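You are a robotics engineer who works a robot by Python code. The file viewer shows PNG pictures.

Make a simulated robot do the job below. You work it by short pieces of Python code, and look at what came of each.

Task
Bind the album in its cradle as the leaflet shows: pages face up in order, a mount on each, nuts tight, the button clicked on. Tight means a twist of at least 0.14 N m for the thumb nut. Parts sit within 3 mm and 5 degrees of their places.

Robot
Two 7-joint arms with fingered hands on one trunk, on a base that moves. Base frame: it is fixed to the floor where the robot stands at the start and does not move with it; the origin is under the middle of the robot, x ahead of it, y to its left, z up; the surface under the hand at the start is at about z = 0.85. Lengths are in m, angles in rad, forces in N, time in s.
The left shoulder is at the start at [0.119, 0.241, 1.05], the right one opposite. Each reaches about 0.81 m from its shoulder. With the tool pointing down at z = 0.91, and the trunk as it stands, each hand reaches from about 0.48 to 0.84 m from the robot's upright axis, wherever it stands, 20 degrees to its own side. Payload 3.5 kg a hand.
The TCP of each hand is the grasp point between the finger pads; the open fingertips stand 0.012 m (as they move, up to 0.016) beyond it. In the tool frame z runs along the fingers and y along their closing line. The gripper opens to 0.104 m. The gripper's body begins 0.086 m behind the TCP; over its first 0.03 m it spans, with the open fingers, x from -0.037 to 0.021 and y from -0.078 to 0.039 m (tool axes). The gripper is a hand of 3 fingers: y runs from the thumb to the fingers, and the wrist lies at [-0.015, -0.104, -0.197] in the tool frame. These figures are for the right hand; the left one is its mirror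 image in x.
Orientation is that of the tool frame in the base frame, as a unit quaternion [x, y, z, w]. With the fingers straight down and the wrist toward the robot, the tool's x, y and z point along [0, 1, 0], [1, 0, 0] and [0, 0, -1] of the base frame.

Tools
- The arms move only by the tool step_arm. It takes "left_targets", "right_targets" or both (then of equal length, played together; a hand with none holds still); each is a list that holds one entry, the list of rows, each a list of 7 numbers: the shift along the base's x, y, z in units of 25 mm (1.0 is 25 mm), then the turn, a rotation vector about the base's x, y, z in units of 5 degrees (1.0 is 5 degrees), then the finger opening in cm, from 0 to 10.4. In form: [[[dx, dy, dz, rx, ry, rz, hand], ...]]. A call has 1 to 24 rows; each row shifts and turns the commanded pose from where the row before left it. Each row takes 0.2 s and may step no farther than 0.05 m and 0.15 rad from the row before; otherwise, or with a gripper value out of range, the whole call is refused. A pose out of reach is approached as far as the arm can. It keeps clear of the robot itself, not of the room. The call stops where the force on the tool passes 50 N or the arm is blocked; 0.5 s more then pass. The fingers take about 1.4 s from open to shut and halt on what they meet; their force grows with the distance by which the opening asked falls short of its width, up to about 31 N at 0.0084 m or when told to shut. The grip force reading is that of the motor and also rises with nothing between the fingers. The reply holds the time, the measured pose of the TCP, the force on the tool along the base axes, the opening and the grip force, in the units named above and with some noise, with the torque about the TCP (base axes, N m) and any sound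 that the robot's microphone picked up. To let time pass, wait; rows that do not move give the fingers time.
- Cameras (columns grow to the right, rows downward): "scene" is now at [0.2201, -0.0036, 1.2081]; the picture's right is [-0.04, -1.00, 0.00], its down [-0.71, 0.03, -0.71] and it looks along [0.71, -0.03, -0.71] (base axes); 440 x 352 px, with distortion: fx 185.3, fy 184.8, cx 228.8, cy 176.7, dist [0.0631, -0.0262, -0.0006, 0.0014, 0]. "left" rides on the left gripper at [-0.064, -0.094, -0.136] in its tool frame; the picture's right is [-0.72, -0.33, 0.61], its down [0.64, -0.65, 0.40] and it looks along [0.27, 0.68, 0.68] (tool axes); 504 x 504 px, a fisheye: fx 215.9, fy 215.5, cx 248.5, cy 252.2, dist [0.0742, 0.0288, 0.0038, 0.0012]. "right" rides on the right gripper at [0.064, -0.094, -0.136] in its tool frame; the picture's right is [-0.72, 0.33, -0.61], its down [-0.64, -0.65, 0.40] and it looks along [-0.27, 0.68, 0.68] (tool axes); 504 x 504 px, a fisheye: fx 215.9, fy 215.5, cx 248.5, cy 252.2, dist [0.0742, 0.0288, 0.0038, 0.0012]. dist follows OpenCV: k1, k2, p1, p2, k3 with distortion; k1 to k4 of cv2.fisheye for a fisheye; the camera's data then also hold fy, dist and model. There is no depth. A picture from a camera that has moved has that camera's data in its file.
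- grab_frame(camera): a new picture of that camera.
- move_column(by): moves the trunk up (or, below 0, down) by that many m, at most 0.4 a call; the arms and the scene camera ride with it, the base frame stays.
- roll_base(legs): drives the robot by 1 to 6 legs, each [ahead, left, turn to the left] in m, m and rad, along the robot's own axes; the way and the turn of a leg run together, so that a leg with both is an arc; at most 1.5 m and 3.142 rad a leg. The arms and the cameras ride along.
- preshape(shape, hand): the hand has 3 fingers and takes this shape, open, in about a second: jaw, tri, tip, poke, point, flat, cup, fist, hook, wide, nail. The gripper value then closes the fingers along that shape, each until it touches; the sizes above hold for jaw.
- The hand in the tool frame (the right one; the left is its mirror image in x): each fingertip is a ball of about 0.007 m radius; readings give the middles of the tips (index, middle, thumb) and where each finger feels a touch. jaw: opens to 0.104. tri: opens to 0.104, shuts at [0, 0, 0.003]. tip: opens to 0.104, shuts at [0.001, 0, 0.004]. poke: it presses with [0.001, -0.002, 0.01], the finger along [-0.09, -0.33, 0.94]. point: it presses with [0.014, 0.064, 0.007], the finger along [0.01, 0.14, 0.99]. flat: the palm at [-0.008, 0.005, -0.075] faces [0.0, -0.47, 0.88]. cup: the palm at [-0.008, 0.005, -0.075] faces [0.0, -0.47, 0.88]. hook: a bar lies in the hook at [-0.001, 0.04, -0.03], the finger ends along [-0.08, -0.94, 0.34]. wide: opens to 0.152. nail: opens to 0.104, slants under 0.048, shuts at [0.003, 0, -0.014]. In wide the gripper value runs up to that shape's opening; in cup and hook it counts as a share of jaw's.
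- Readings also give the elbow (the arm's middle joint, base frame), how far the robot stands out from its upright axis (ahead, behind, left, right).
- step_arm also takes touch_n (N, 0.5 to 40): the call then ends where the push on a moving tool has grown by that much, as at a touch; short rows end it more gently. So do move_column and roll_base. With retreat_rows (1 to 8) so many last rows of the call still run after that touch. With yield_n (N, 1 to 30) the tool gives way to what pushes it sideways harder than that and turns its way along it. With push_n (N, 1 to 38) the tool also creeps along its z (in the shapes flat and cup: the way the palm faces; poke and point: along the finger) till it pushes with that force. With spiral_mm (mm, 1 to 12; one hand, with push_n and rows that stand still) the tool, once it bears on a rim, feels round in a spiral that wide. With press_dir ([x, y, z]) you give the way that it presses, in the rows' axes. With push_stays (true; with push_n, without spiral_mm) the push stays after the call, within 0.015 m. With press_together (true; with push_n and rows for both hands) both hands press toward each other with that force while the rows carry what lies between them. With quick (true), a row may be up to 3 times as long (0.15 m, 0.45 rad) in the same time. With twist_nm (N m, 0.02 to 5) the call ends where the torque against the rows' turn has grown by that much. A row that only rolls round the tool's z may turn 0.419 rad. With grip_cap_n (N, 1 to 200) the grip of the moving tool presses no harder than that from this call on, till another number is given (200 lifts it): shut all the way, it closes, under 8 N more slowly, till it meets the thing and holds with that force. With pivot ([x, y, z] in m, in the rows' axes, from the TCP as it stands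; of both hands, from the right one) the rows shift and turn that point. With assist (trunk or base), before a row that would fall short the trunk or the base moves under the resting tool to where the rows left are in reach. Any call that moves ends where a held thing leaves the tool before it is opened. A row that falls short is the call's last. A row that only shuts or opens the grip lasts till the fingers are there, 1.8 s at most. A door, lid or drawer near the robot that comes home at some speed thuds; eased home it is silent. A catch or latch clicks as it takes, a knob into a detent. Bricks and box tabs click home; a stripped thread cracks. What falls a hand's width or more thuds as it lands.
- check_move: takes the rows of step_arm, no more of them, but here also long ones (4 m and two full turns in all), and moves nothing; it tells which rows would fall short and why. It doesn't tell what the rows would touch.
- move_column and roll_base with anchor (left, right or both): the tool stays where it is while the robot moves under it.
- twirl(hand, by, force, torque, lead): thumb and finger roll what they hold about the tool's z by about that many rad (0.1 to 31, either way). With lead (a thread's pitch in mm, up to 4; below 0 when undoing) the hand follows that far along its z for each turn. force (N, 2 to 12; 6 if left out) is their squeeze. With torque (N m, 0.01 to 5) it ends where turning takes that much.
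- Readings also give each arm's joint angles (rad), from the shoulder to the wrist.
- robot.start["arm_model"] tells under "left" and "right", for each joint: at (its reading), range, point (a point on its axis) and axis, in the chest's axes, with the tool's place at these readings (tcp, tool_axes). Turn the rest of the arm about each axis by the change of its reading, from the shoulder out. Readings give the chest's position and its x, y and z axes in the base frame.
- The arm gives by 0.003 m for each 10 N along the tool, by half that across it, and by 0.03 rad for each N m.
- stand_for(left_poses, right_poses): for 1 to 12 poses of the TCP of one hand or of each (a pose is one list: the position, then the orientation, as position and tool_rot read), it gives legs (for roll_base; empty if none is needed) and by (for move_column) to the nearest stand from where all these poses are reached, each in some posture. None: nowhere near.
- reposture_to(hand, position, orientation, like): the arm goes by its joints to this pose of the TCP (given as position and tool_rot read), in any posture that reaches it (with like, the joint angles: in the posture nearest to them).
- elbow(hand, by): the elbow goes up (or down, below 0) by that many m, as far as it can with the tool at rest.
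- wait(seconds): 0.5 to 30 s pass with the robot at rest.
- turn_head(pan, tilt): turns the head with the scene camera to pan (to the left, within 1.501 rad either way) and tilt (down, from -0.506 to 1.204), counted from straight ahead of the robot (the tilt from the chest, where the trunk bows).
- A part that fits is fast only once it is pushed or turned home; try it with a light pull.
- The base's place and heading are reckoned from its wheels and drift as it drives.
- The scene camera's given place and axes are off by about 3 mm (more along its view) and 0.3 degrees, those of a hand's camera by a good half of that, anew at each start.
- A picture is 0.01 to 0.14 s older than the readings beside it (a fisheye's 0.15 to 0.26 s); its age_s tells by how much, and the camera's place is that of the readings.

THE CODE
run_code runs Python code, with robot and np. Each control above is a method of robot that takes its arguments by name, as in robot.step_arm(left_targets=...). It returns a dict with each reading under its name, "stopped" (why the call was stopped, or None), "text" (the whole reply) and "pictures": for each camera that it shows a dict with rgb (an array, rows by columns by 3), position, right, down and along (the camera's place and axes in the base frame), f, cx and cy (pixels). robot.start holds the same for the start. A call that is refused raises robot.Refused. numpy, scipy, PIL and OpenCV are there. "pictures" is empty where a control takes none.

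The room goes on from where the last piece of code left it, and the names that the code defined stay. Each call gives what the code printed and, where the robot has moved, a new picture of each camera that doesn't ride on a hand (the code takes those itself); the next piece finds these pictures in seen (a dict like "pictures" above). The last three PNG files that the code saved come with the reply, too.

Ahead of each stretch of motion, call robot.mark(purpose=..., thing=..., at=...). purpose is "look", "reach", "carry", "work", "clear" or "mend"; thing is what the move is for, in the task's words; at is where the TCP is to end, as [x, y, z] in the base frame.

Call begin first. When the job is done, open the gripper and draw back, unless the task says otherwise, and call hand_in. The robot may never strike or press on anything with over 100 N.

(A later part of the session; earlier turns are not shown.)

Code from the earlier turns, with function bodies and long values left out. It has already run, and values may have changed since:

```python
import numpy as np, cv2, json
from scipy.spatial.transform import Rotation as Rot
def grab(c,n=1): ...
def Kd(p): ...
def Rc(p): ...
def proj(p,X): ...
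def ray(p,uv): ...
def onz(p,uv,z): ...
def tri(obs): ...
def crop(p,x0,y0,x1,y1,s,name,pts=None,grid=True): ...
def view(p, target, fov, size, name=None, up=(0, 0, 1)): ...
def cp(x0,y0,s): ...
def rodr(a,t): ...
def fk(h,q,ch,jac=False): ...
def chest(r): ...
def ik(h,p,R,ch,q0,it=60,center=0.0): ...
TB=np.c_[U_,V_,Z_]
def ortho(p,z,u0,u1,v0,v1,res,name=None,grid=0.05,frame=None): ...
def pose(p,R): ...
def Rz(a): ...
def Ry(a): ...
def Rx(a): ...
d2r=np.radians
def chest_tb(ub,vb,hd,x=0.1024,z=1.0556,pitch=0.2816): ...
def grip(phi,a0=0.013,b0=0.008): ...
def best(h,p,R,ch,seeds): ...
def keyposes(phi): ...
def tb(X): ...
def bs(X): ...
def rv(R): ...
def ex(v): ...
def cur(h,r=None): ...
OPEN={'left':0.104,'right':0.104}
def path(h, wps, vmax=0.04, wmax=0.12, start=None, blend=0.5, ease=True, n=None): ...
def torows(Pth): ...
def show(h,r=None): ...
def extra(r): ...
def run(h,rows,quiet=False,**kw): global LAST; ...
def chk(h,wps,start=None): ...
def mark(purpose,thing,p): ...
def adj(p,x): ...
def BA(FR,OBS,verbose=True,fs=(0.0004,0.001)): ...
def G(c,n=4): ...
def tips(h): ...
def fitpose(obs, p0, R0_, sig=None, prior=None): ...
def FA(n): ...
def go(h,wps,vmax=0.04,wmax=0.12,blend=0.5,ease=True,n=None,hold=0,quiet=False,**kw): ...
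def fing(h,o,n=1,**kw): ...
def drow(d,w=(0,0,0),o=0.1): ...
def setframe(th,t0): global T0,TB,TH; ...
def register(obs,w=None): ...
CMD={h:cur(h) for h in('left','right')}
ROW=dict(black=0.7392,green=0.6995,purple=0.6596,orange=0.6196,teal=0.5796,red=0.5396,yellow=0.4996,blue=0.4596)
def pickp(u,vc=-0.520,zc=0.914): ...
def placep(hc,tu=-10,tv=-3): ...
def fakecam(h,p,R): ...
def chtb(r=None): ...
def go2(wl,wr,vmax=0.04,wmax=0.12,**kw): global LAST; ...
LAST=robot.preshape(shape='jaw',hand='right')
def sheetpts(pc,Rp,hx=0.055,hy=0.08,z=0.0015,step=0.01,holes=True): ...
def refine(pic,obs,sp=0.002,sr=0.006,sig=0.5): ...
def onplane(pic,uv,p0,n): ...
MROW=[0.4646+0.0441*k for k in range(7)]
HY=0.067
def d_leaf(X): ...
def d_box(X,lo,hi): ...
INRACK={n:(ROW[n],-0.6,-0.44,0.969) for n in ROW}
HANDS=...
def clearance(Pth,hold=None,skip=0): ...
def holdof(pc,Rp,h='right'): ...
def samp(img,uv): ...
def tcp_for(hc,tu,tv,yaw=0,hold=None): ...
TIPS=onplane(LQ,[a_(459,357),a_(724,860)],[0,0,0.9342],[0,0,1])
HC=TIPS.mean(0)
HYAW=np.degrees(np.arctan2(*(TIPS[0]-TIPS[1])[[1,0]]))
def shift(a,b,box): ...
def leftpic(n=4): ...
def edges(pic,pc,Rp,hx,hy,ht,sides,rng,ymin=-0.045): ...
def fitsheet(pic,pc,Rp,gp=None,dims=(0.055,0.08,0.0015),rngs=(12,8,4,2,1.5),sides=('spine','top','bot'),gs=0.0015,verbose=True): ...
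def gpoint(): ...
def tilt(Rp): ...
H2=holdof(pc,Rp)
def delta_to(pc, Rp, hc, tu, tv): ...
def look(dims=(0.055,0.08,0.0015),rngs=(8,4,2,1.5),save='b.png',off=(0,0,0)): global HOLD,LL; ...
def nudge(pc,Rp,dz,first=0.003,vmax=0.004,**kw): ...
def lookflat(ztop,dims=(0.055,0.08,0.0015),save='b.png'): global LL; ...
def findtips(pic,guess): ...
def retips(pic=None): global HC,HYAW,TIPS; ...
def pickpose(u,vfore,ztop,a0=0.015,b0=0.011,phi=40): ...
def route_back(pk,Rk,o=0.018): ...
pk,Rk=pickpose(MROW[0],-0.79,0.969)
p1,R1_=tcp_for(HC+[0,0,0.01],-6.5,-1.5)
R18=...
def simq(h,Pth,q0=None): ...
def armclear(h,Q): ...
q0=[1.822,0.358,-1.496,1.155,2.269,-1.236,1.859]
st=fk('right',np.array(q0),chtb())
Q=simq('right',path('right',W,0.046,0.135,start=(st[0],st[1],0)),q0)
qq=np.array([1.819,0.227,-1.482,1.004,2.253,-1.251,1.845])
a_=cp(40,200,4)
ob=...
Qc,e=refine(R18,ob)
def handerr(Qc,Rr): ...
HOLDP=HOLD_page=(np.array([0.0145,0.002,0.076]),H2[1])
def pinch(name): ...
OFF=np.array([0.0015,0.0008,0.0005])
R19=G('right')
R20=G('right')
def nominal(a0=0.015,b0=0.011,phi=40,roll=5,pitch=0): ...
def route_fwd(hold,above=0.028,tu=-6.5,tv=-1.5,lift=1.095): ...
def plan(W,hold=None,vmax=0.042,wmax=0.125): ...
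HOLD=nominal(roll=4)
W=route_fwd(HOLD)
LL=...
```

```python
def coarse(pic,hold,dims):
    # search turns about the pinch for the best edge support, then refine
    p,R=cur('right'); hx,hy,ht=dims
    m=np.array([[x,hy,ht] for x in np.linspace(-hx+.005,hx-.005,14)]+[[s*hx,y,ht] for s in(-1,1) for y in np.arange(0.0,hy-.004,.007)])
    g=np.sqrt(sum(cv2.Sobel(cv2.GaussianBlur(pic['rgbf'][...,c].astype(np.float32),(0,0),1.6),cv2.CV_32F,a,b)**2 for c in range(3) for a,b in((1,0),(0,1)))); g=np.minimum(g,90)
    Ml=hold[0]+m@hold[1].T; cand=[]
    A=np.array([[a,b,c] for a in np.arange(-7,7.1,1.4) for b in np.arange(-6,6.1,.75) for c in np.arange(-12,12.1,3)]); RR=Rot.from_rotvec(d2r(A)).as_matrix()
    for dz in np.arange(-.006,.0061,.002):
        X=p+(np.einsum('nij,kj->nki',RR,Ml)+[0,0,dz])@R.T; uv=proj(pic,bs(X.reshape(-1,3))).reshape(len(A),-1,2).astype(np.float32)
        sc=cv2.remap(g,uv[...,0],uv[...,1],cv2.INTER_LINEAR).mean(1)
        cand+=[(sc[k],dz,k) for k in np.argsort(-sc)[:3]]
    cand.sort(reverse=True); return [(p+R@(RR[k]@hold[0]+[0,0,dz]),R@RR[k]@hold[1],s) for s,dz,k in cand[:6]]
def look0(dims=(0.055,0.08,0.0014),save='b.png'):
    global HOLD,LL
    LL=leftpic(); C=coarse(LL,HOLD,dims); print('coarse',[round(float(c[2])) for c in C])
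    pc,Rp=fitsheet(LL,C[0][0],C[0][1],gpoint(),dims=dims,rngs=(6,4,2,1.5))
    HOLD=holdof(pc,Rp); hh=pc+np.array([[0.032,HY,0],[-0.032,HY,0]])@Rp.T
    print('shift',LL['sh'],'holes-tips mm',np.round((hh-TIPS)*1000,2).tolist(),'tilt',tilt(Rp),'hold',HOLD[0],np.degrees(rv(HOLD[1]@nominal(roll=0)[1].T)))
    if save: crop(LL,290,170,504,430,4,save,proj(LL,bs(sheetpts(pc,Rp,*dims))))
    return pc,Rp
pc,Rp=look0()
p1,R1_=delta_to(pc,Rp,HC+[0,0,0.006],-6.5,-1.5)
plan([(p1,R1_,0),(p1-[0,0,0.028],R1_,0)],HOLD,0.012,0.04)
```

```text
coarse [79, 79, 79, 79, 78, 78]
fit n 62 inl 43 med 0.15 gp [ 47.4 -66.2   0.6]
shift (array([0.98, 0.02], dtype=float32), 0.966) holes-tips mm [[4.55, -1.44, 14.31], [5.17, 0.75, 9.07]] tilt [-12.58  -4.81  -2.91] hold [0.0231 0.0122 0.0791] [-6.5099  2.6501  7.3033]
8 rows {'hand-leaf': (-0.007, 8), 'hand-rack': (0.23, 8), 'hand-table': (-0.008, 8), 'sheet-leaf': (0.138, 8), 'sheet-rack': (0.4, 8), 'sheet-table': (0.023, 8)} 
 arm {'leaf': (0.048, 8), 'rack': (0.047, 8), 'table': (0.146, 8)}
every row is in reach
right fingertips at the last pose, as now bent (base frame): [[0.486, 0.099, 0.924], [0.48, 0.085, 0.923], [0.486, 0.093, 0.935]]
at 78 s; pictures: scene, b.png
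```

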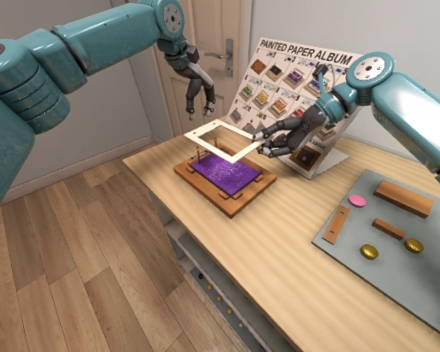

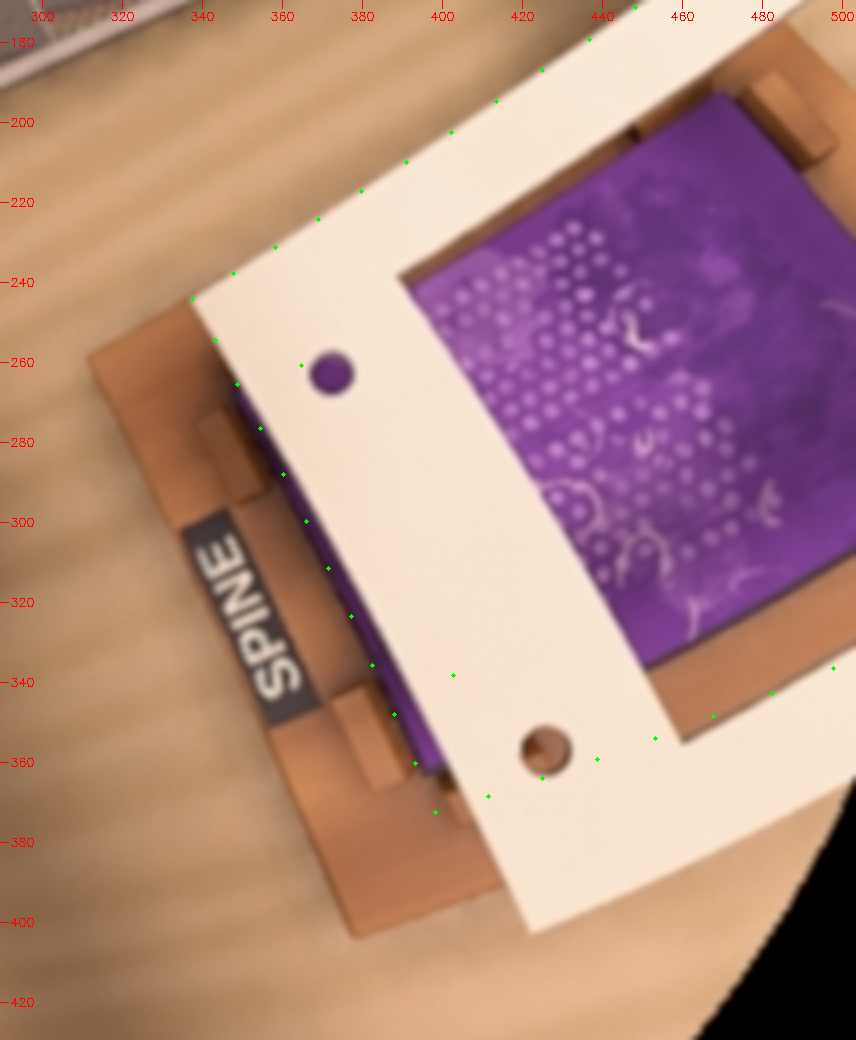

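```python
def coarse(pic,hold,dims):
    p,R=cur('right'); hx,hy,ht=dims
    e=np.array([[x,hy,ht] for x in np.linspace(-hx+.005,hx-.005,12)]+[[s*hx,y,ht] for s in(-1,1) for y in np.arange(0.03,hy-.004,.006)])
    n=np.array([[0,1.,0] if abs(q[1]-hy)<1e-9 else [np.sign(q[0]),0,0] for q in e])
    hc=np.array([[0.032,HY,ht],[-0.032,HY,ht]]); ring=np.vstack([hc+0.006*np.array([np.cos(a),np.sin(a),0]) for a in np.arange(6)*np.pi/3])
    m=np.vstack([e-0.002*n,e+0.002*n,ring,hc]); w=np.r_[np.ones(len(e))/len(e),-np.ones(len(e))/len(e),np.ones(12)/24,-np.ones(2)/4]
    c0=np.median(samp(pic['rgbf'],proj(pic,bs(p+(hold[0]+np.array([[x,y,0] for x in(-.015,0,.015) for y in(.056,.06,.064)])@hold[1].T)@R.T))),axis=0)
    I=pic['rgbf']; d=np.log(I+20)-np.log(c0+20); lum=d.mean(2); chroma=np.linalg.norm(d-lum[...,None],axis=2)
    S=cv2.GaussianBlur(np.exp(-(lum/0.22)**2-(chroma/0.16)**2).astype(np.float32),(0,0),1.0)
    Ml=hold[0]+m@hold[1].T; cand=[]
    A=np.array([[a,b,c] for a in np.arange(-10,10.1,1.25) for b in np.arange(-6,6.1,.6) for c in np.arange(-12,12.1,3)]); RR=Rot.from_rotvec(d2r(A)).as_matrix()
    for dz in np.arange(-.006,.0061,.0015):
        X=p+(np.einsum('nij,kj->nki',RR,Ml)+[0,0,dz])@R.T; uv=proj(pic,bs(X.reshape(-1,3))).reshape(len(A),-1,2).astype(np.float32)
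        sc=cv2.remap(S,uv[...,0],uv[...,1],cv2.INTER_LINEAR)@w
        cand+=[(sc[k]*100,dz,k) for k in np.argsort(-sc)[:3]]
    cand.sort(reverse=True); return [(p+R@(RR[k]@hold[0]+[0,0,dz]),R@RR[k]@hold[1],s) for s,dz,k in cand[:6]]
HOLD=nominal(roll=4); pc,Rp=look0()
p1,R1_=delta_to(pc,Rp,HC+[0,0,0.006],-6.5,-1.5)
plan([(p1,R1_,0),(p1-[0,0,0.028],R1_,0)],HOLD,0.012,0.04)
```

```text
coarse [137, 136, 134, 133, 132, 131]
fit n 66 inl 66 med 0.08 gp [ 47.4 -62.8   0.1]
shift (array([0.98, 0.03], dtype=float32), 0.966) holes-tips mm [[-5.77, -2.38, 44.4], [-5.37, -4.03, 44.28]] tilt [-0.27 -0.1   1.59] hold [ 0.0163 -0.0062  0.0787] [ 4.7997 -0.969   0.3751]
7 rows {'hand-leaf': (0.026, 7), 'hand-rack': (0.258, 7), 'hand-table': (-0.001, 7), 'sheet-leaf': (0.138, 7), 'sheet-rack': (0.397, 1), 'sheet-table': (0.023, 7)} 
 arm {'leaf': (0.081, 7), 'rack': (0.072, 7), 'table': (0.173, 7)}
every row is in reach
right fingertips at the last pose, as now bent (base frame): [[0.487, 0.101, 0.922], [0.48, 0.088, 0.923], [0.485, 0.097, 0.934]]
at 78 s; pictures: scene, b.png
```

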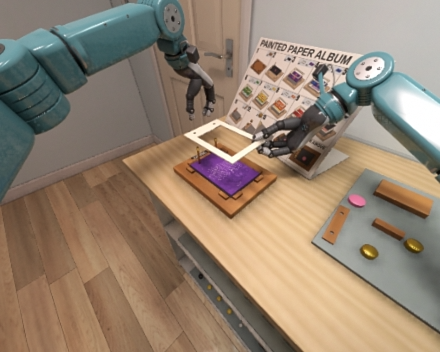

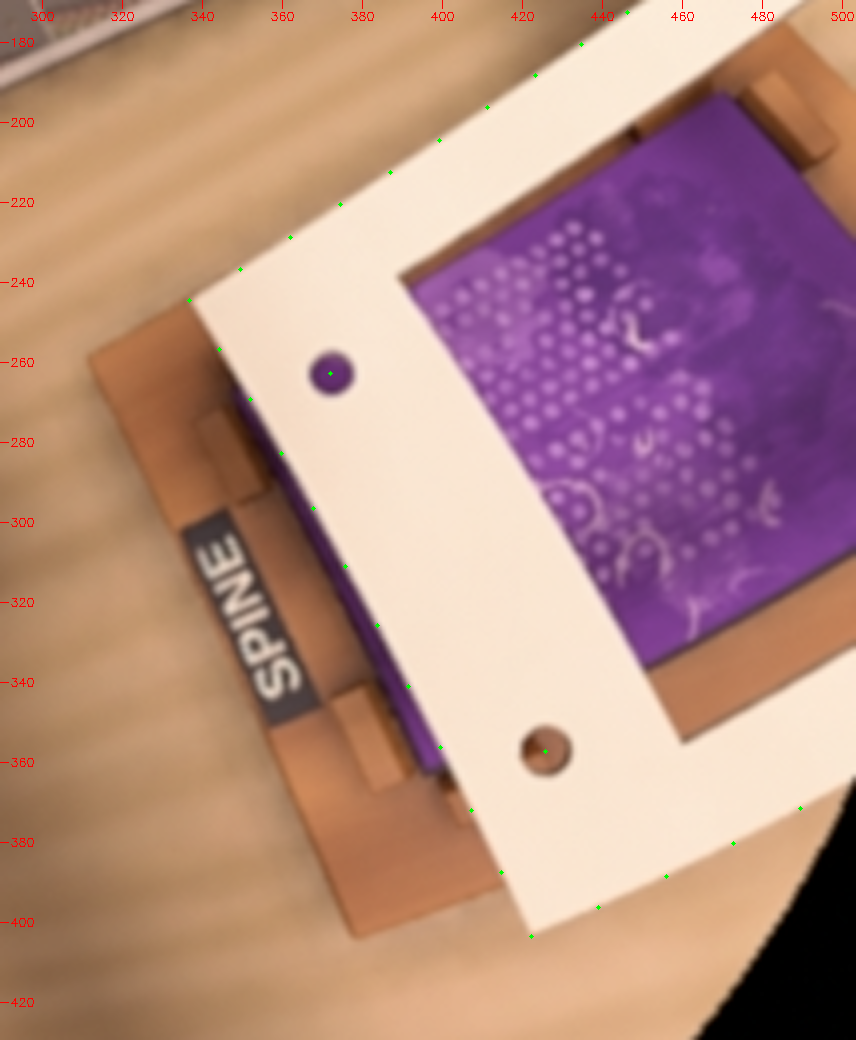

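```python
mark('carry','mount',p1)
LAST=robot.elbow(hand='right',by=0.045); extra(LAST); show('right'); print(tb(LAST['right_elbow']))
pc,Rp=look(dims=(0.055,0.08,0.0014),save=None)
p1,R1_=delta_to(pc,Rp,HC+[0,0,0.005],-6.5,-1.5)
go('right',[(p1,R1_,0)],vmax=0.014,wmax=0.05)
pc,Rp=look(dims=(0.055,0.08,0.0014))
```

```text
> right_touch: [[0.0051, 0.0015, 0.0031], [-0.0106, 0.0013, 0.0028], [0.0, -0.0021, 0.0021]]
right t 79.0 p [ 0.5009 -0.0248  0.9797] F [ 0.6 -0.5  0.2] M [-0.04 -0.02  0.03] open 0.0 gf 30.9 q [1.941, 0.162, -1.574, 0.845, 2.435, -1.398, 1.817] stop None
[ 0.4999 -0.4025  1.0797]
fit n 66 inl 66 med 0.08 gp [ 47.1 -63.1  -0.1]
shift (array([ 0.66, -0.08], dtype=float32), 0.953) holes-tips mm [[-4.77, -1.29, 45.05], [-4.39, -2.49, 44.65]] tilt [-0.1  -0.36  1.18]
  > right_touch: [[0.0056, 0.0018, 0.0026], [-0.0111, 0.0015, 0.0023], [0.0004, -0.0024, 0.0021]]
  > right joints allow a turn about the tool's z of: [0.175, -2.793]
right t 80.4 p [ 0.504  -0.0215  0.9565] F [ 0.8  0.6 -0.9] M [ 0.   -0.03  0.04] open 0.0 gf 31.1 q [1.943, 0.096, -1.616, 0.759, 2.393, -1.45, 1.861] stop None
   err mm [1.0309 1.2994 1.0456] deg [0.205  0.0454 0.0065]
fit n 74 inl 74 med 0.05 gp [ 48.  -62.7  -1.9]
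shift (array([0.8 , 0.19], dtype=float32), 0.96) holes-tips mm [[0.55, 1.13, 7.82], [0.99, 1.11, 4.85]] tilt [-6.77 -2.67 -0.18]
at 80 s; pictures: scene, b.png
```

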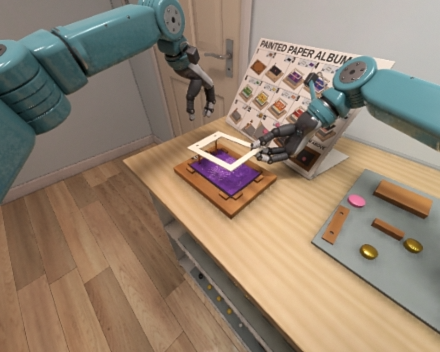

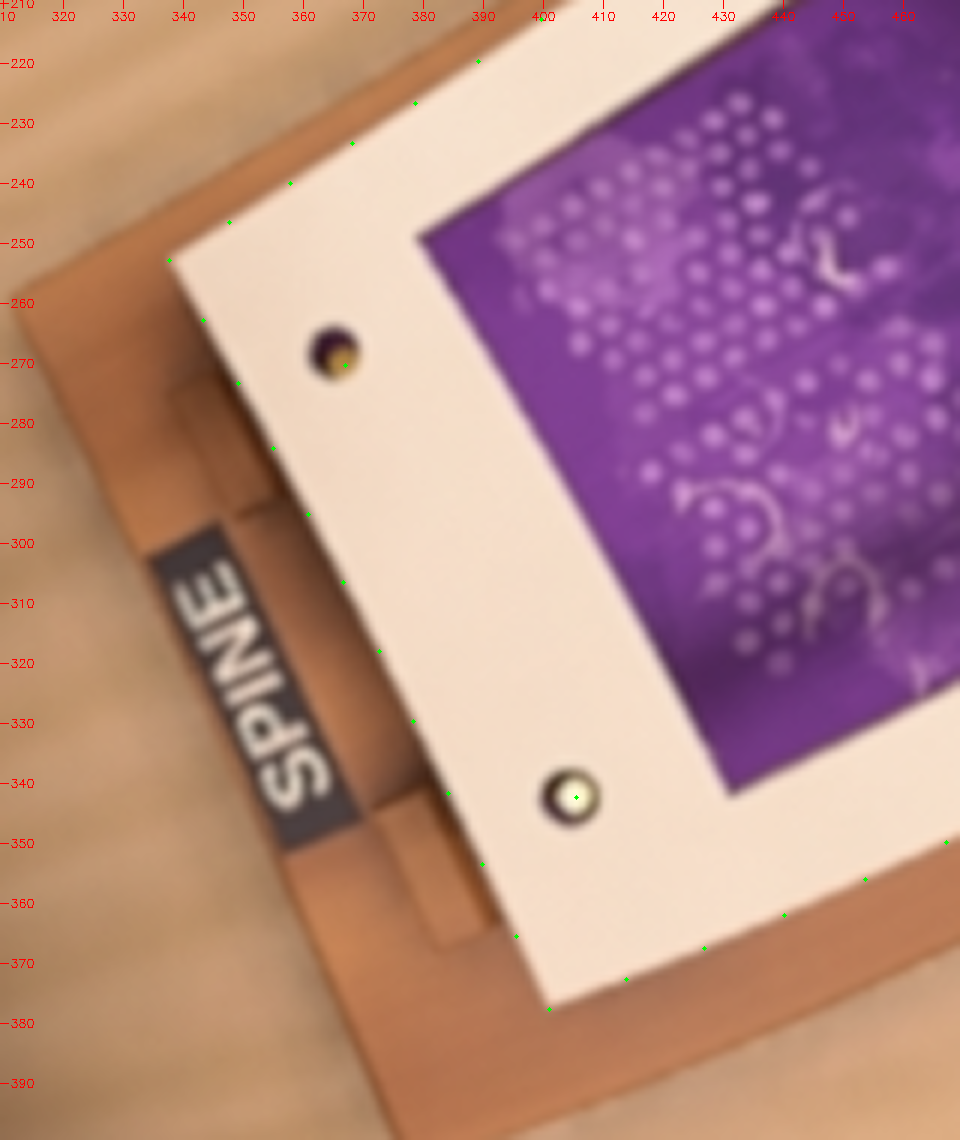

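```python
MD=(0.055,0.08,0.0014)
def holes(pc,Rp): return pc+np.array([[0.032,HY,0],[-0.032,HY,0]])@Rp.T-TIPS
def lowest():
    p,R=cur('right'); X=p+HANDS[:5,:3]@R.T; return (X[:,2]-HANDS[:5,3])
def thread(pc,Rp,name,dims=MD,stack=0.8795):
    mark('work',name,CMD['right'][0]-[0,0,0.025])
    dz=holes(pc,Rp)[:,2].mean()+0.006
    nudge(pc,Rp,dz,first=max(0.001,holes(pc,Rp)[:,2].min()-0.003),quiet=True); pc,Rp=look(dims)
    h=holes(pc,Rp); ok=(h[:,2]<-0.001).all() and (np.abs(h[:,:2])<0.0016).all()
    if not ok: print('NOT THREADED'); return False
    lo=lowest(); room=min(lo[3:].min()-0.8845,lo[:2].min()-stack-0.016,0.9342+h[:,2].min()-stack-0.005); print('room',room)
    if room>0.002:
        d=-h[:,:2].mean(0)*0.5
        go('right',[(CMD['right'][0]+[d[0],d[1],-room],None,0)],vmax=0.006,quiet=True); pc,Rp=look(dims)
    show('right'); return True
thread(pc,Rp,'mount')
```

```text
fit n 75 inl 75 med 0.05 gp [ 46.5 -63.8  -0.7]
shift (array([0.8, 0.2], dtype=float32), 0.972) holes-tips mm [[-1.2, 0.3, -4.71], [-0.81, -0.09, -6.22]] tilt [-6.51 -1.36  0.31]
room 0.015147942974175543
fit n 77 inl 77 med 0.04 gp [ 46.6 -63.7  -2.7]
shift (array([0.77, 0.19], dtype=float32), 0.975) holes-tips mm [[-0.7, 0.22, -17.28], [-0.27, -0.06, -19.92]] tilt [-6.03 -2.38  0.11]
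right t 83.2 p [ 0.5021 -0.0237  0.9289] F [ 0.3 -0.4  0. ] M [-0.01  0.02  0.01] open 0.0 gf 31.3 q [1.892, 0.103, -1.616, 0.773, 2.367, -1.422, 1.831] stop None
at 83 s; pictures: scene, b.png
```

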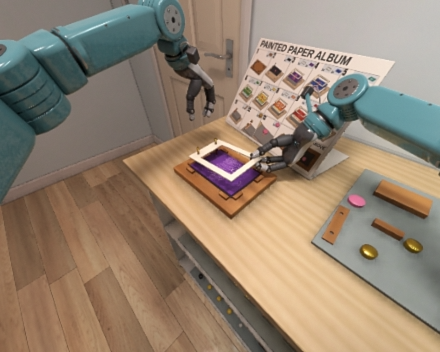

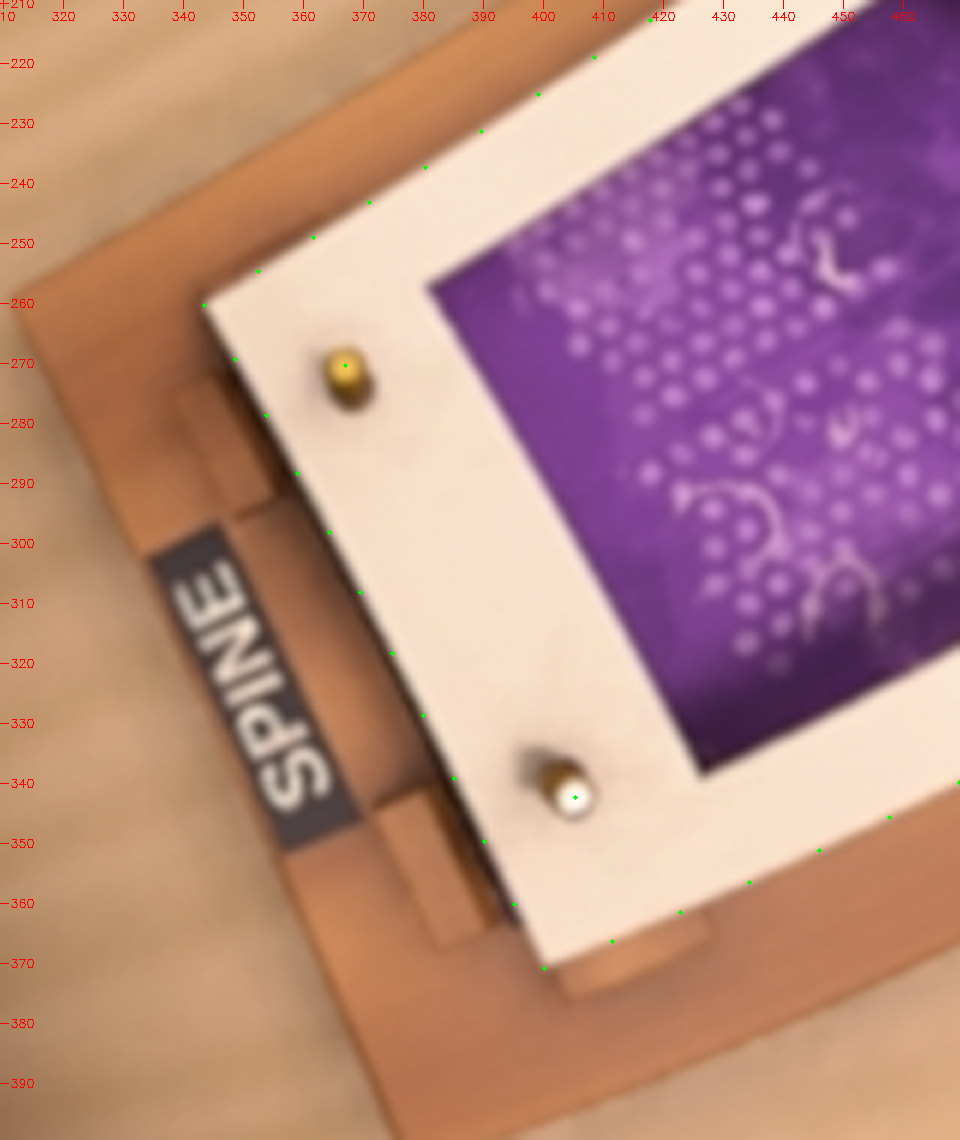

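```python
def release(name,ztop,dims=MD,open_=0.012):
    mark('clear',name,CMD['right'][0]+[0.006,-0.036,0.002])
    fing('right',open_,1,quiet=True)
    go('right',[(CMD['right'][0]+[0.006,-0.036,0.002],None,open_+0.002)],vmax=0.011,quiet=True); extra(LAST); show('right')
    pc,Rp=lookflat(ztop,dims); retips()
    S=G('scene'); crop(S,170,120,300,220,7,'a.png'); return pc,Rp
release('mount',0.8823);
```

```text
> right joints allow a turn about the tool's z of: [0.349, -2.967]
right t 85.7 p [ 0.5093 -0.0587  0.9317] F [0.7 0.7 0.3] M [-0.03  0.02  0.  ] open 0.0112 gf 0.1 q [1.932, 0.257, -1.665, 0.979, 2.409, -1.372, 1.854] stop None
fit n 83 inl 83 med 0.06 gp None
shift (array([0.74, 0.23], dtype=float32), 0.993) holes-tips mm [[0.21, 1.13, -51.82], [0.6, -0.09, -51.54]] tilt [-0.11  0.25  1.2 ] centre [0.4559 0.041  0.8826]
tips moved mm [[-0.74, 0.41], [0.3, 0.27]] span 63.34
at 86 s; pictures: scene, b.png, a.png
```

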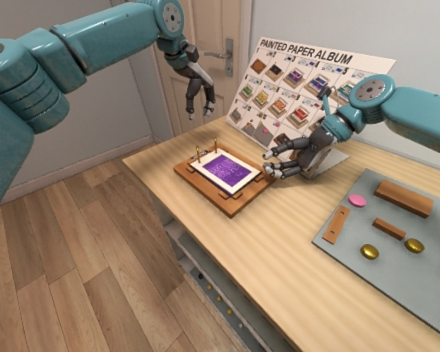

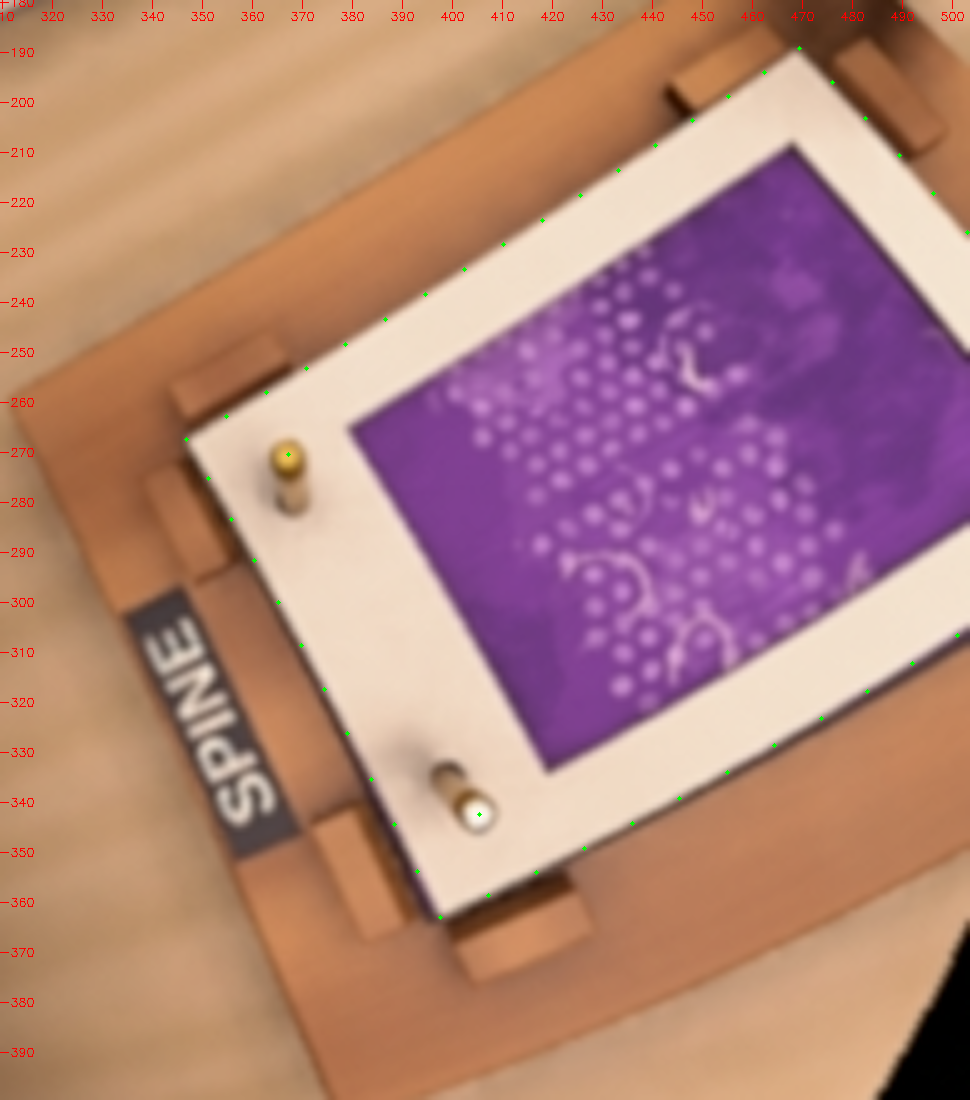

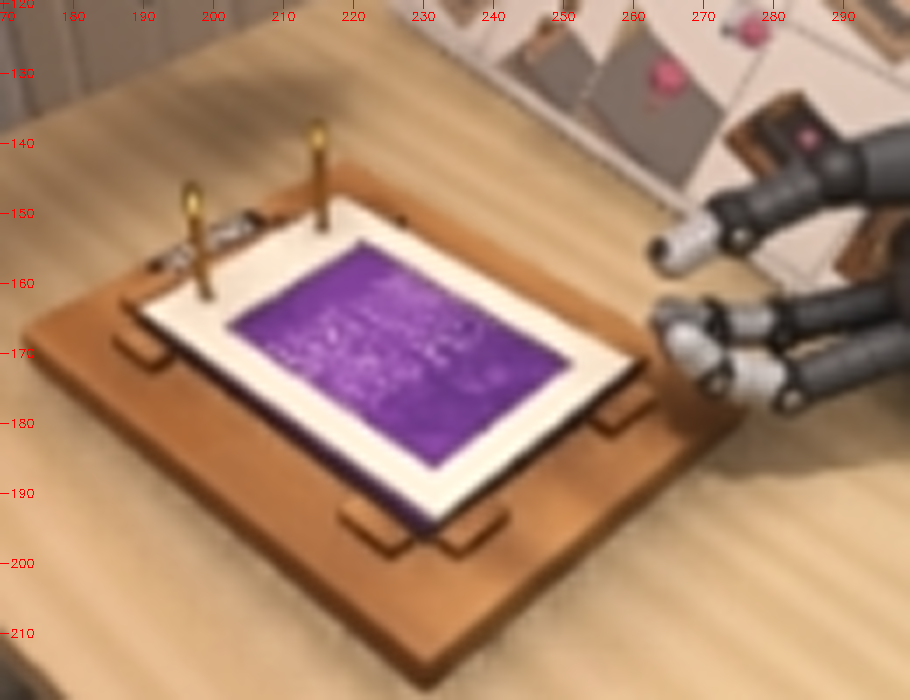

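```python
TIPS=TIPS+np.array([[0.74,-0.41,0],[-0.3,-0.27,0]])/1000; HC=TIPS.mean(0); HYAW=np.degrees(np.arctan2(*(TIPS[0]-TIPS[1])[[1,0]]))
TBIAS=np.array([[-0.74,0.41,0],[0.3,0.27,0]])/1000
def retips(white=False):
    global TIPS,HC,HYAW
    T=findtips(LL,TIPS)-(TBIAS if white else 0); print('tips moved mm',np.round((T-TIPS)[:,:2]*1000,2).tolist(),'span',round(np.linalg.norm(T[0]-T[1])*1000,2))
    if abs(np.linalg.norm(T[0]-T[1])-0.0642)<0.0007: TIPS=T; HC=T.mean(0); HYAW=np.degrees(np.arctan2(*(T[0]-T[1])[[1,0]]))
def release(name,ztop,dims=MD,open_=0.012):
    mark('clear',name,CMD['right'][0]+[0.004,-0.036,0.002])
    fing('right',open_,1,quiet=True)
    go('right',[(CMD['right'][0]+[0.004,-0.036,0.002],None,open_+0.002)],vmax=0.011,quiet=True); extra(LAST); show('right')
    pc,Rp=lookflat(ztop,dims); retips(name=='mount')
    S=G('scene'); crop(S,170,120,300,220,7,'a.png'); return pc,Rp
def fetch(key,name,a0=0.0145,b0=0.0105,phi=40,du=0):
    u,vf,_,zt=INRACK[key]; pk,Rk=pickpose(u+du,vf,zt,a0,b0,phi); pk=pk+OFF
    W=route_back(pk,Rk,0.016); W[-1]=(pk+[0,0.004,0.05],Rk,0.014)
    if not plan(W+[(pk,Rk,0.013)],None,0.046,0.135): return False
    mark('reach',name,pk)
    A=path('right',W+[(pk+[0,0,0.02],Rk,0.013)],0.046,0.135,start=(*CMD['right'],OPEN['right'])); B=path('right',[(pk,Rk,0.012)],0.009,0.05,start=A[-1],ease=False)
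    run('right',torows(A+B[1:]),quiet=True); extra(LAST); show('right'); CMD['right']=(pk,Rk) if not LAST['stopped'] else cur('right')
    print('err',(cur('right')[0]-pk)*1000,'elbow',tb(LAST['right_elbow']))
    if LAST['stopped'] or np.linalg.norm(LAST['right_contact_force'])>2.5: return False
    pinch(name); Rr=G('right',2); crop(Rr,80,190,340,430,4,'c.png'); return True
fetch('blue','blue page')
```

```text
16 rows {'hand-leaf': (0.042, 1), 'hand-rack': (-0.004, 16), 'hand-table': (0.013, 1)} 
 arm {'leaf': (0.079, 0), 'rack': (0.099, 0), 'table': (0.06, 14)}
every row is in reach
right fingertips at the last pose, as now bent (base frame): [[0.59, -0.454, 0.961], [0.593, -0.467, 0.951], [0.563, -0.466, 0.958]]
  > right joints allow a turn about the tool's z of: [0.175, -3.665]
right t 89.7 p [ 0.4611 -0.5847  0.9623] F [-0.4  0.1  0. ] M [ 0.01 -0.03  0.02] open 0.0107 gf 0.1 q [2.628, 2.498, -1.468, 2.477, 1.831, -1.518, 0.78] stop None
err [-0.0001  2.2351  0.6188] elbow [ 0.1806 -0.7808  0.8957]
pinch 0 [[0.0057, 0.0004, 0.0037], [-0.0109, 0.0016, 0.0046], [-0.0008, -0.0026, 0.0028]] 31.1 0.0 90.6
at 91 s; pictures: scene, c.png
```

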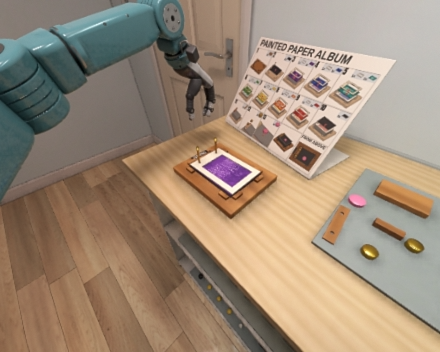

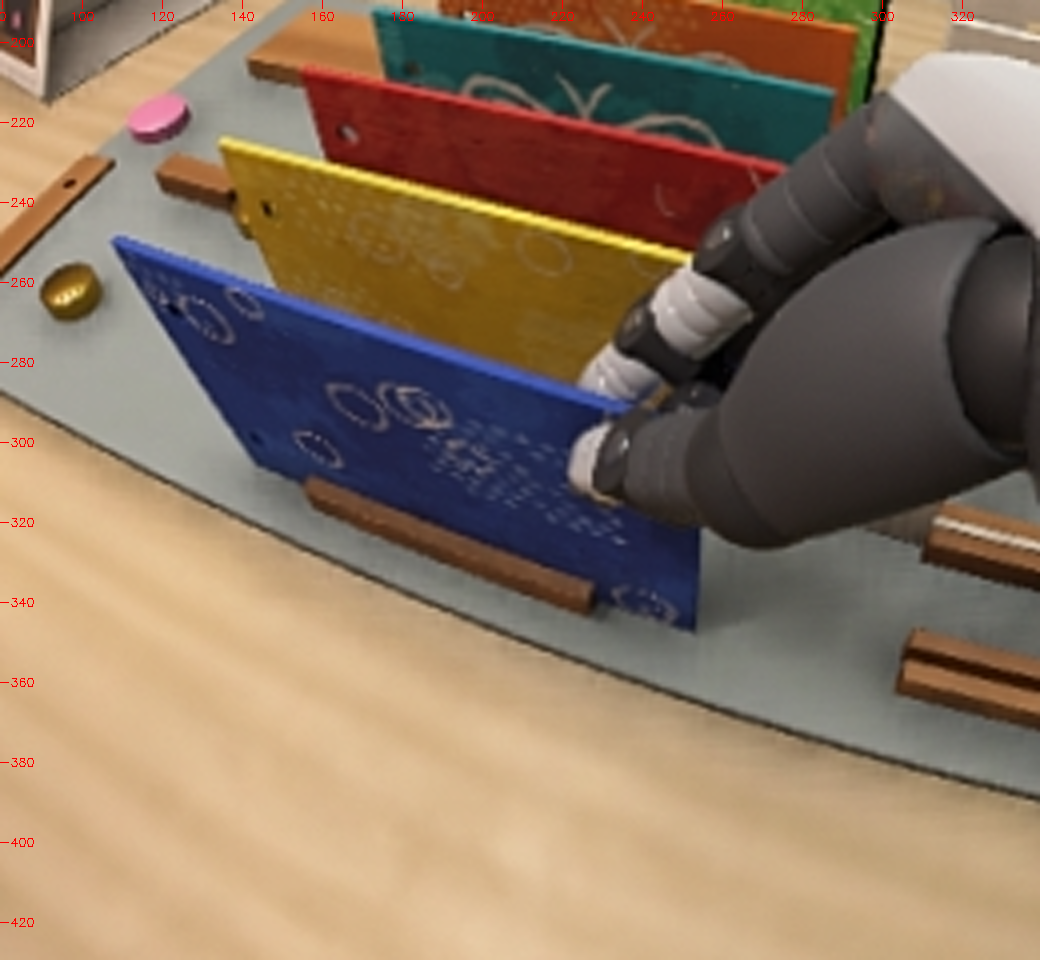

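```python
def route_fwd(hold,above=0.025,tu=-6.5,tv=-1.5,lift=1.095):
    p,R=CMD['right']; p1,R1=tcp_for(HC+[0,0,above],tu,tv,HYAW,hold); w=rv(R1@R.T); F=lambda t: ex(t*w)@R
    if p[1]<-0.7: W=[([p[0],p[1]+0.006,lift+0.01],R,0),([0.4*0.54+0.6*p[0],-0.53,lift+0.005],F(0.25),0)]
    else: W=[([p[0],p[1]+0.004,p[2]+0.07],R,0),([p[0]*0.7+0.3*0.55,-0.46,lift],F(0.05),0)]
    W+=[([0.54,-0.27,1.045],F(0.7),0),(p1+[0.006,-0.06,0.02],F(0.96),0),(p1,R1,0)]
    return W
del INRACK['blue']; HOLD=nominal(0.016,0.0105,roll=4,pitch=1); W=route_fwd(HOLD)
Pth=path('right',W,0.042,0.125,start=(*CMD['right'],0)); Q=simq('right',Pth); print(np.array([fk('right',q,chtb())[2][3] for q in Q]).round(3).tolist()); plan(W,HOLD)
```

```text
[[0.179, -0.782, 0.896], [0.191, -0.79, 0.907], [0.219, -0.805, 0.935], [0.249, -0.815, 0.964], [0.286, -0.818, 0.997], [0.324, -0.812, 1.029], [0.359, -0.798, 1.056], [0.387, -0.782, 1.075], [0.409, -0.764, 1.088], [0.43, -0.746, 1.098], [0.448, -0.725, 1.105], [0.465, -0.704, 1.11], [0.48, -0.681, 1.112], [0.493, -0.656, 1.112], [0.506, -0.628, 1.111], [0.516, -0.597, 1.108], [0.523, -0.564, 1.103], [0.527, -0.527, 1.095], [0.525, -0.489, 1.087], [0.518, -0.448, 1.078], [0.508, -0.415, 1.072], [0.501, -0.398, 1.069]]
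21 rows {'hand-leaf': (0.039, 21), 'hand-rack': (0.02, 1), 'hand-table': (0.044, 21), 'sheet-leaf': (0.142, 15), 'sheet-rack': (0.026, 5), 'sheet-table': (-0.007, 1)} 
 arm {'leaf': (0.094, 21), 'rack': (0.105, 20), 'table': (0.103, 2)}
every row is in reach
right fingertips at the last pose, as now bent (base frame): [[0.487, 0.099, 0.97], [0.479, 0.082, 0.969], [0.483, 0.093, 0.982]]
at 91 s; pictures: scene
```

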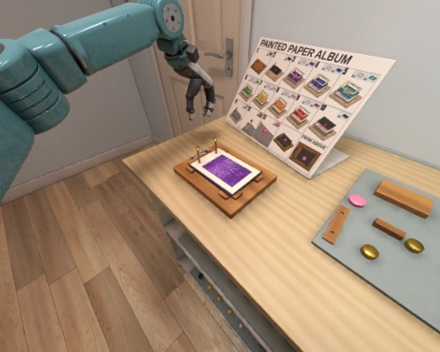

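```python
def deliver(name,hold,stack,dims=MD,tu=-6.5,tv=-1.5,W=None,above=0.025):
    global HOLD,LAST
    HOLD=hold; W=W or route_fwd(HOLD,above,tu,tv)
    Pth=path('right',W,0.042,0.125,start=(*CMD['right'],0)); ac=armclear('right',simq('right',Pth))
    if not plan(W,HOLD) or min(v[0] for v in ac.values())<0.068: print('ROUTE?'); return False
    mark('carry',name,W[-1][0]-[0,0,above-0.005])
    go('right',W,vmax=0.042,wmax=0.125,quiet=True); extra(LAST); show('right'); print('elbow',tb(LAST['right_elbow']))
    if LAST['stopped']: return False
    return settle(name,stack,dims,tu,tv)
def settle(name,stack,dims=MD,tu=-6.5,tv=-1.5):
    global LAST
    pc,Rp=look0(dims,'a.png')
    if abs((gpoint()-pc)@Rp[:,2])>0.004 or FITQ[0]<0.85: print('FIT?'); return False
    p1,R1=delta_to(pc,Rp,HC+[-0.0004,-0.0008,0.005],tu,tv)
    Pth=path('right',[(p1,R1,0),(p1-[0,0,0.026],R1,0)],0.014,0.05,start=(*CMD['right'],0)); ac=armclear('right',simq('right',Pth)); print(ac,clearance(Pth)['hand-leaf'])
    if min(v[0] for v in ac.values())<0.072: print('ELBOW?'); return False
    go('right',[(p1,R1,0)],vmax=0.014,wmax=0.05,quiet=True)
    pc,Rp=look(dims); h=holes(pc,Rp)
    if FITQ[0]<0.85 or np.abs(h[:,:2]).max()>0.004 or h[:,2].min()<0.0005: print('HOVER?'); return False
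    return thread(pc,Rp,name,dims,stack)
_fs=fitsheet; FITQ=[1]
def fitsheet(pic,pc,Rp,gp=None,dims=(0.055,0.08,0.0015),rngs=(12,8,4,2,1.5),sides=('spine','top','bot'),**kw):
    pc,Rp=_fs(pic,pc,Rp,gp,dims,rngs,sides,**kw); E=edges(pic,pc,Rp,*dims,sides,1.5)
    r=((proj(pic,bs(pc+np.array([e[0] for e in E])@Rp.T))-np.array([e[1] for e in E]))*np.array([e[2] for e in E])).sum(1); FITQ[0]=(np.abs(r)<0.6).sum()/max(len(E),55); return pc,Rp
print(deliver('blue page',HOLD,0.8828))
```

```text
21 rows {'hand-leaf': (0.039, 21), 'hand-rack': (0.02, 1), 'hand-table': (0.044, 21), 'sheet-leaf': (0.142, 15), 'sheet-rack': (0.026, 5), 'sheet-table': (-0.007, 1)} 
 arm {'leaf': (0.094, 21), 'rack': (0.105, 20), 'table': (0.103, 2)}
every row is in reach
right fingertips at the last pose, as now bent (base frame): [[0.487, 0.099, 0.97], [0.479, 0.082, 0.969], [0.483, 0.093, 0.982]]
  > right_touch: [[0.0068, 0.0021, 0.0043], [-0.0132, 0.0005, 0.002], [-0.0011, -0.0005, 0.0031]]
  > right joints allow a turn about the tool's z of: [0.175, -2.793]
right t 95.3 p [ 0.5013 -0.0235  0.9758] F [-0.3 -0.  -1. ] M [-0.04 -0.01  0.02] open 0.0 gf 30.6 q [1.901, 0.143, -1.457, 0.826, 2.302, -1.452, 1.855] stop None
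elbow [ 0.501  -0.3969  1.0705]
coarse [98, 98, 95, 94, 93, 92]
fit n 66 inl 65 med 0.12 gp [ 49.1 -60.7  -0.5]
shift (array([0.9 , 0.02], dtype=float32), 0.963) holes-tips mm [[-11.45, -3.62, 32.89], [-10.81, -7.65, 28.77]] tilt [-3.53 -3.7   3.5 ] hold [ 0.0111 -0.0023  0.0793] [ 1.3474 -2.8462  0.1099]
{'leaf': (0.074, 6), 'rack': (0.089, 6), 'table': (0.195, 6)} (0.018, 6)
fit n 74 inl 73 med 0.1 gp [ 50.1 -62.6  -0. ]
shift (array([0.75, 0.24], dtype=float32), 0.934) holes-tips mm [[-0.61, 2.0, 6.52], [-0.19, 1.76, 4.29]] tilt [-6.65 -2.01  0.09]
fit n 75 inl 74 med 0.1 gp [ 50.8 -63.4  -3. ]
shift (array([0.76, 0.2 ], dtype=float32), 0.956) holes-tips mm [[-0.79, 0.65, -2.8], [-0.3, 0.38, -6.52]] tilt [-6.45 -3.35 -0.03]
room 0.013105857040473401
fit n 77 inl 75 med 0.14 gp [ 48.8 -61.6  -0.5]
shift (array([0.78, 0.19], dtype=float32), 0.969) holes-tips mm [[0.1, 0.24, -16.58], [0.56, -0.07, -19.81]] tilt [-6.23 -2.91  0.07]
right t 99.1 p [ 0.5048 -0.0213  0.9322] F [ 0.3 -0.8  0.4] M [ 0.02 -0.01  0.02] open 0.0 gf 30.7 q [1.827, 0.154, -1.475, 0.846, 2.265, -1.396, 1.895] stop None
True
at 99 s; pictures: scene, a.png, b.png
```

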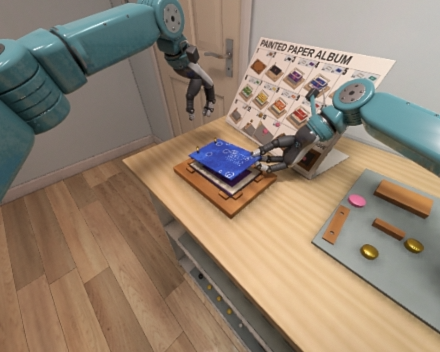

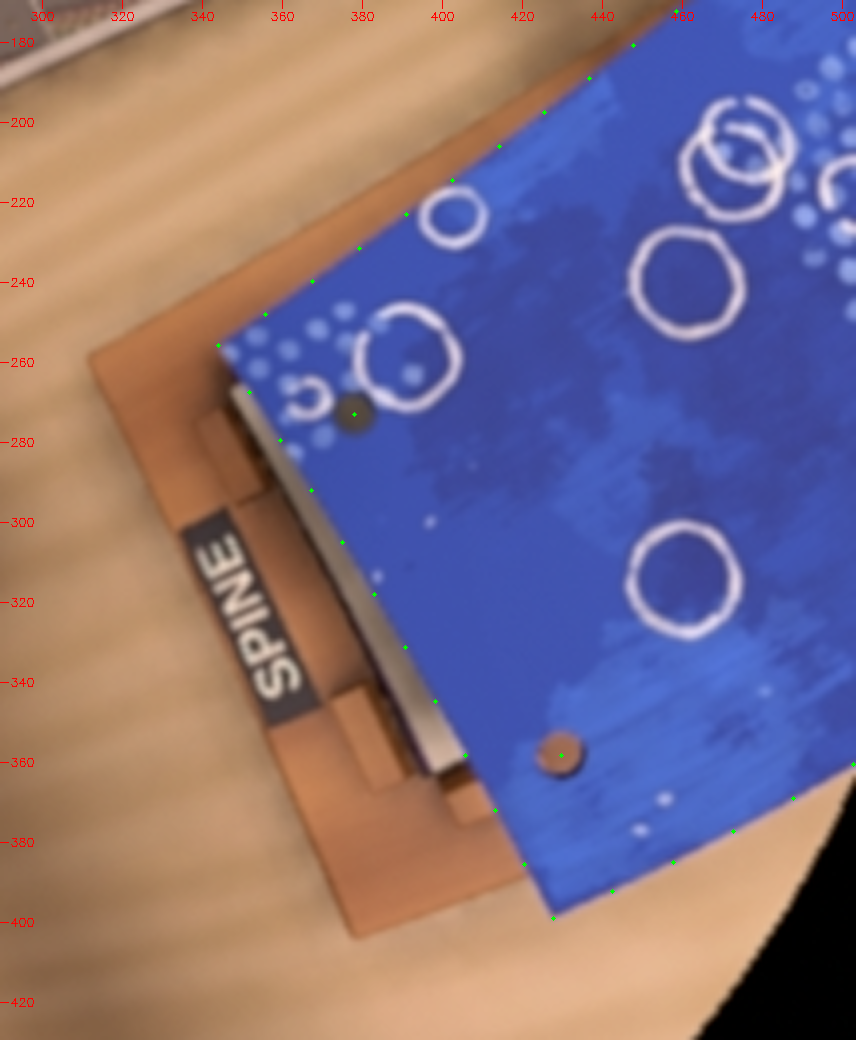

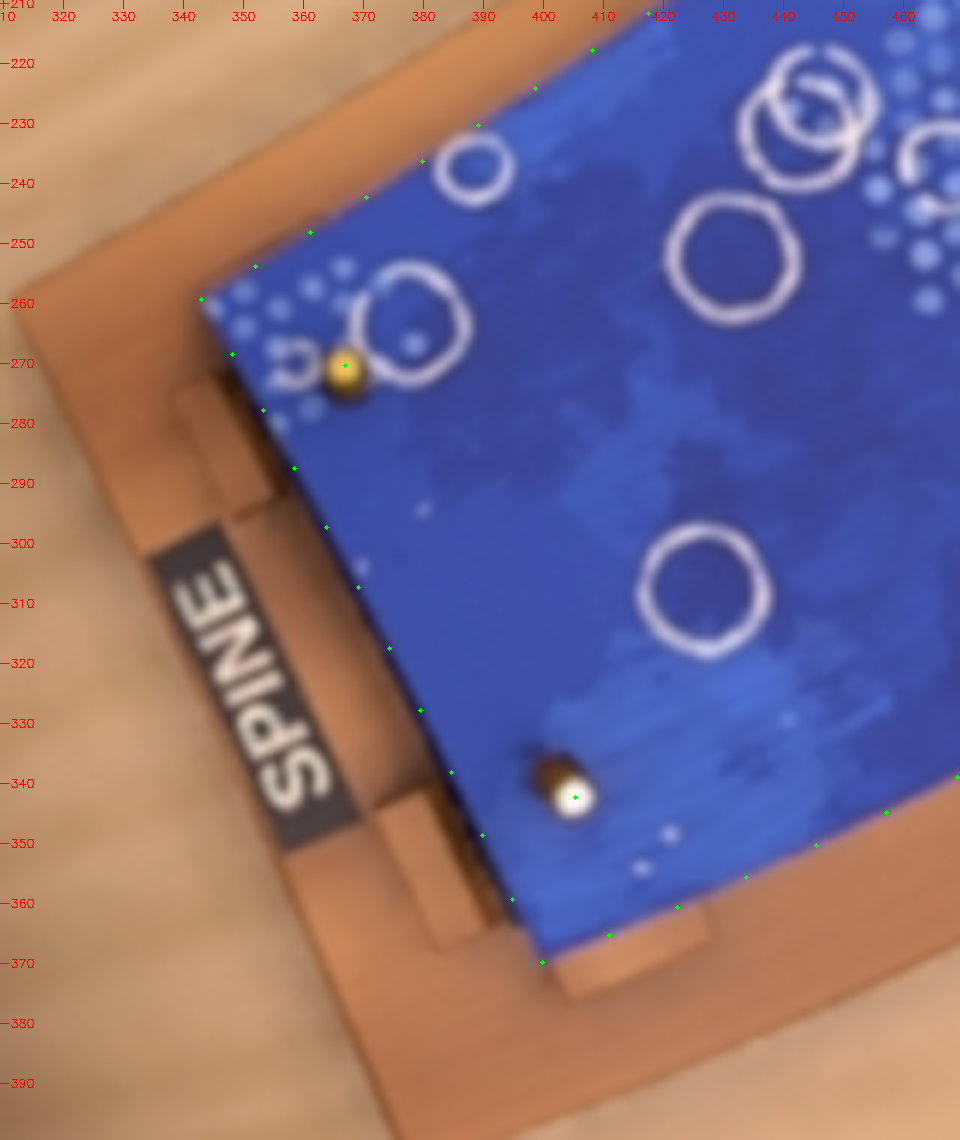

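```python
OFF=np.array([0.0015,0.0003,-0.0003]); NS=[3]
def top(n): return 0.8765+0.003*n
def fetch(key,name,a0=0.015,b0=0.0115,phi=40,du=0):
    u,vf,_,zt=INRACK[key]; pk,Rk=pickpose(u+du,vf,zt,a0,b0,phi); pk=pk+OFF
    W=route_back(pk,Rk,0.016); W[-1]=(pk+[0,0.004,0.05],Rk,0.014)
    A=path('right',W+[(pk+[0,0,0.02],Rk,0.013)],0.046,0.135,start=(*CMD['right'],OPEN['right'])); B=path('right',[(pk,Rk,0.012)],0.009,0.05,start=A[-1],ease=False)
    ac=armclear('right',simq('right',A+B[1:]))
    if not plan(W+[(pk,Rk,0.013)],None,0.046,0.135) or min(v[0] for v in ac.values())<0.068: print('ROUTE?',ac); return False
    mark('reach',name,pk)
    run('right',torows(A+B[1:]),quiet=True); extra(LAST); show('right'); CMD['right']=(pk,Rk) if not LAST['stopped'] else cur('right')
    print('err',(cur('right')[0]-pk)*1000,'elbow',tb(LAST['right_elbow']))
    if LAST['stopped'] or np.linalg.norm(LAST['right_contact_force'])>2.5: return False
    pinch(name); Rr=G('right',2); crop(Rr,80,190,340,430,4,'c.png')
    ok=sum(isinstance(t,list) for t in LAST.get('right_touch',[]))==3
    if ok: del INRACK[key]
    return ok
def flat(pc,Rp,n): return abs(tilt(Rp)[0])<2 and abs(tilt(Rp)[1])<2 and abs(pc[2]+0.0015-top(n))<0.004
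pc,Rp=release('blue page',top(3))
if flat(pc,Rp,3): print(fetch('m1','mount'))
```

```text
> right joints allow a turn about the tool's z of: [0.349, -2.967]
right t 101.6 p [ 0.5089 -0.0579  0.932 ] F [-0.  -0.5  0.1] M [ 0.01  0.01 -0.02] open 0.0156 gf 0.1 q [1.831, 0.298, -1.494, 1.033, 2.288, -1.368, 1.932] stop None
fit n 82 inl 80 med 0.14 gp None
shift (array([0.6 , 0.25], dtype=float32), 0.991) holes-tips mm [[-2.11, 0.66, -40.73], [-0.93, -0.08, -50.82]] tilt [-1.83 -9.07  0.49] centre [0.4532 0.0408 0.8906]
tips moved mm [[-0.24, 0.61], [0.02, 0.4]] span 64.12
at 102 s; pictures: scene, b.png, a.png
```

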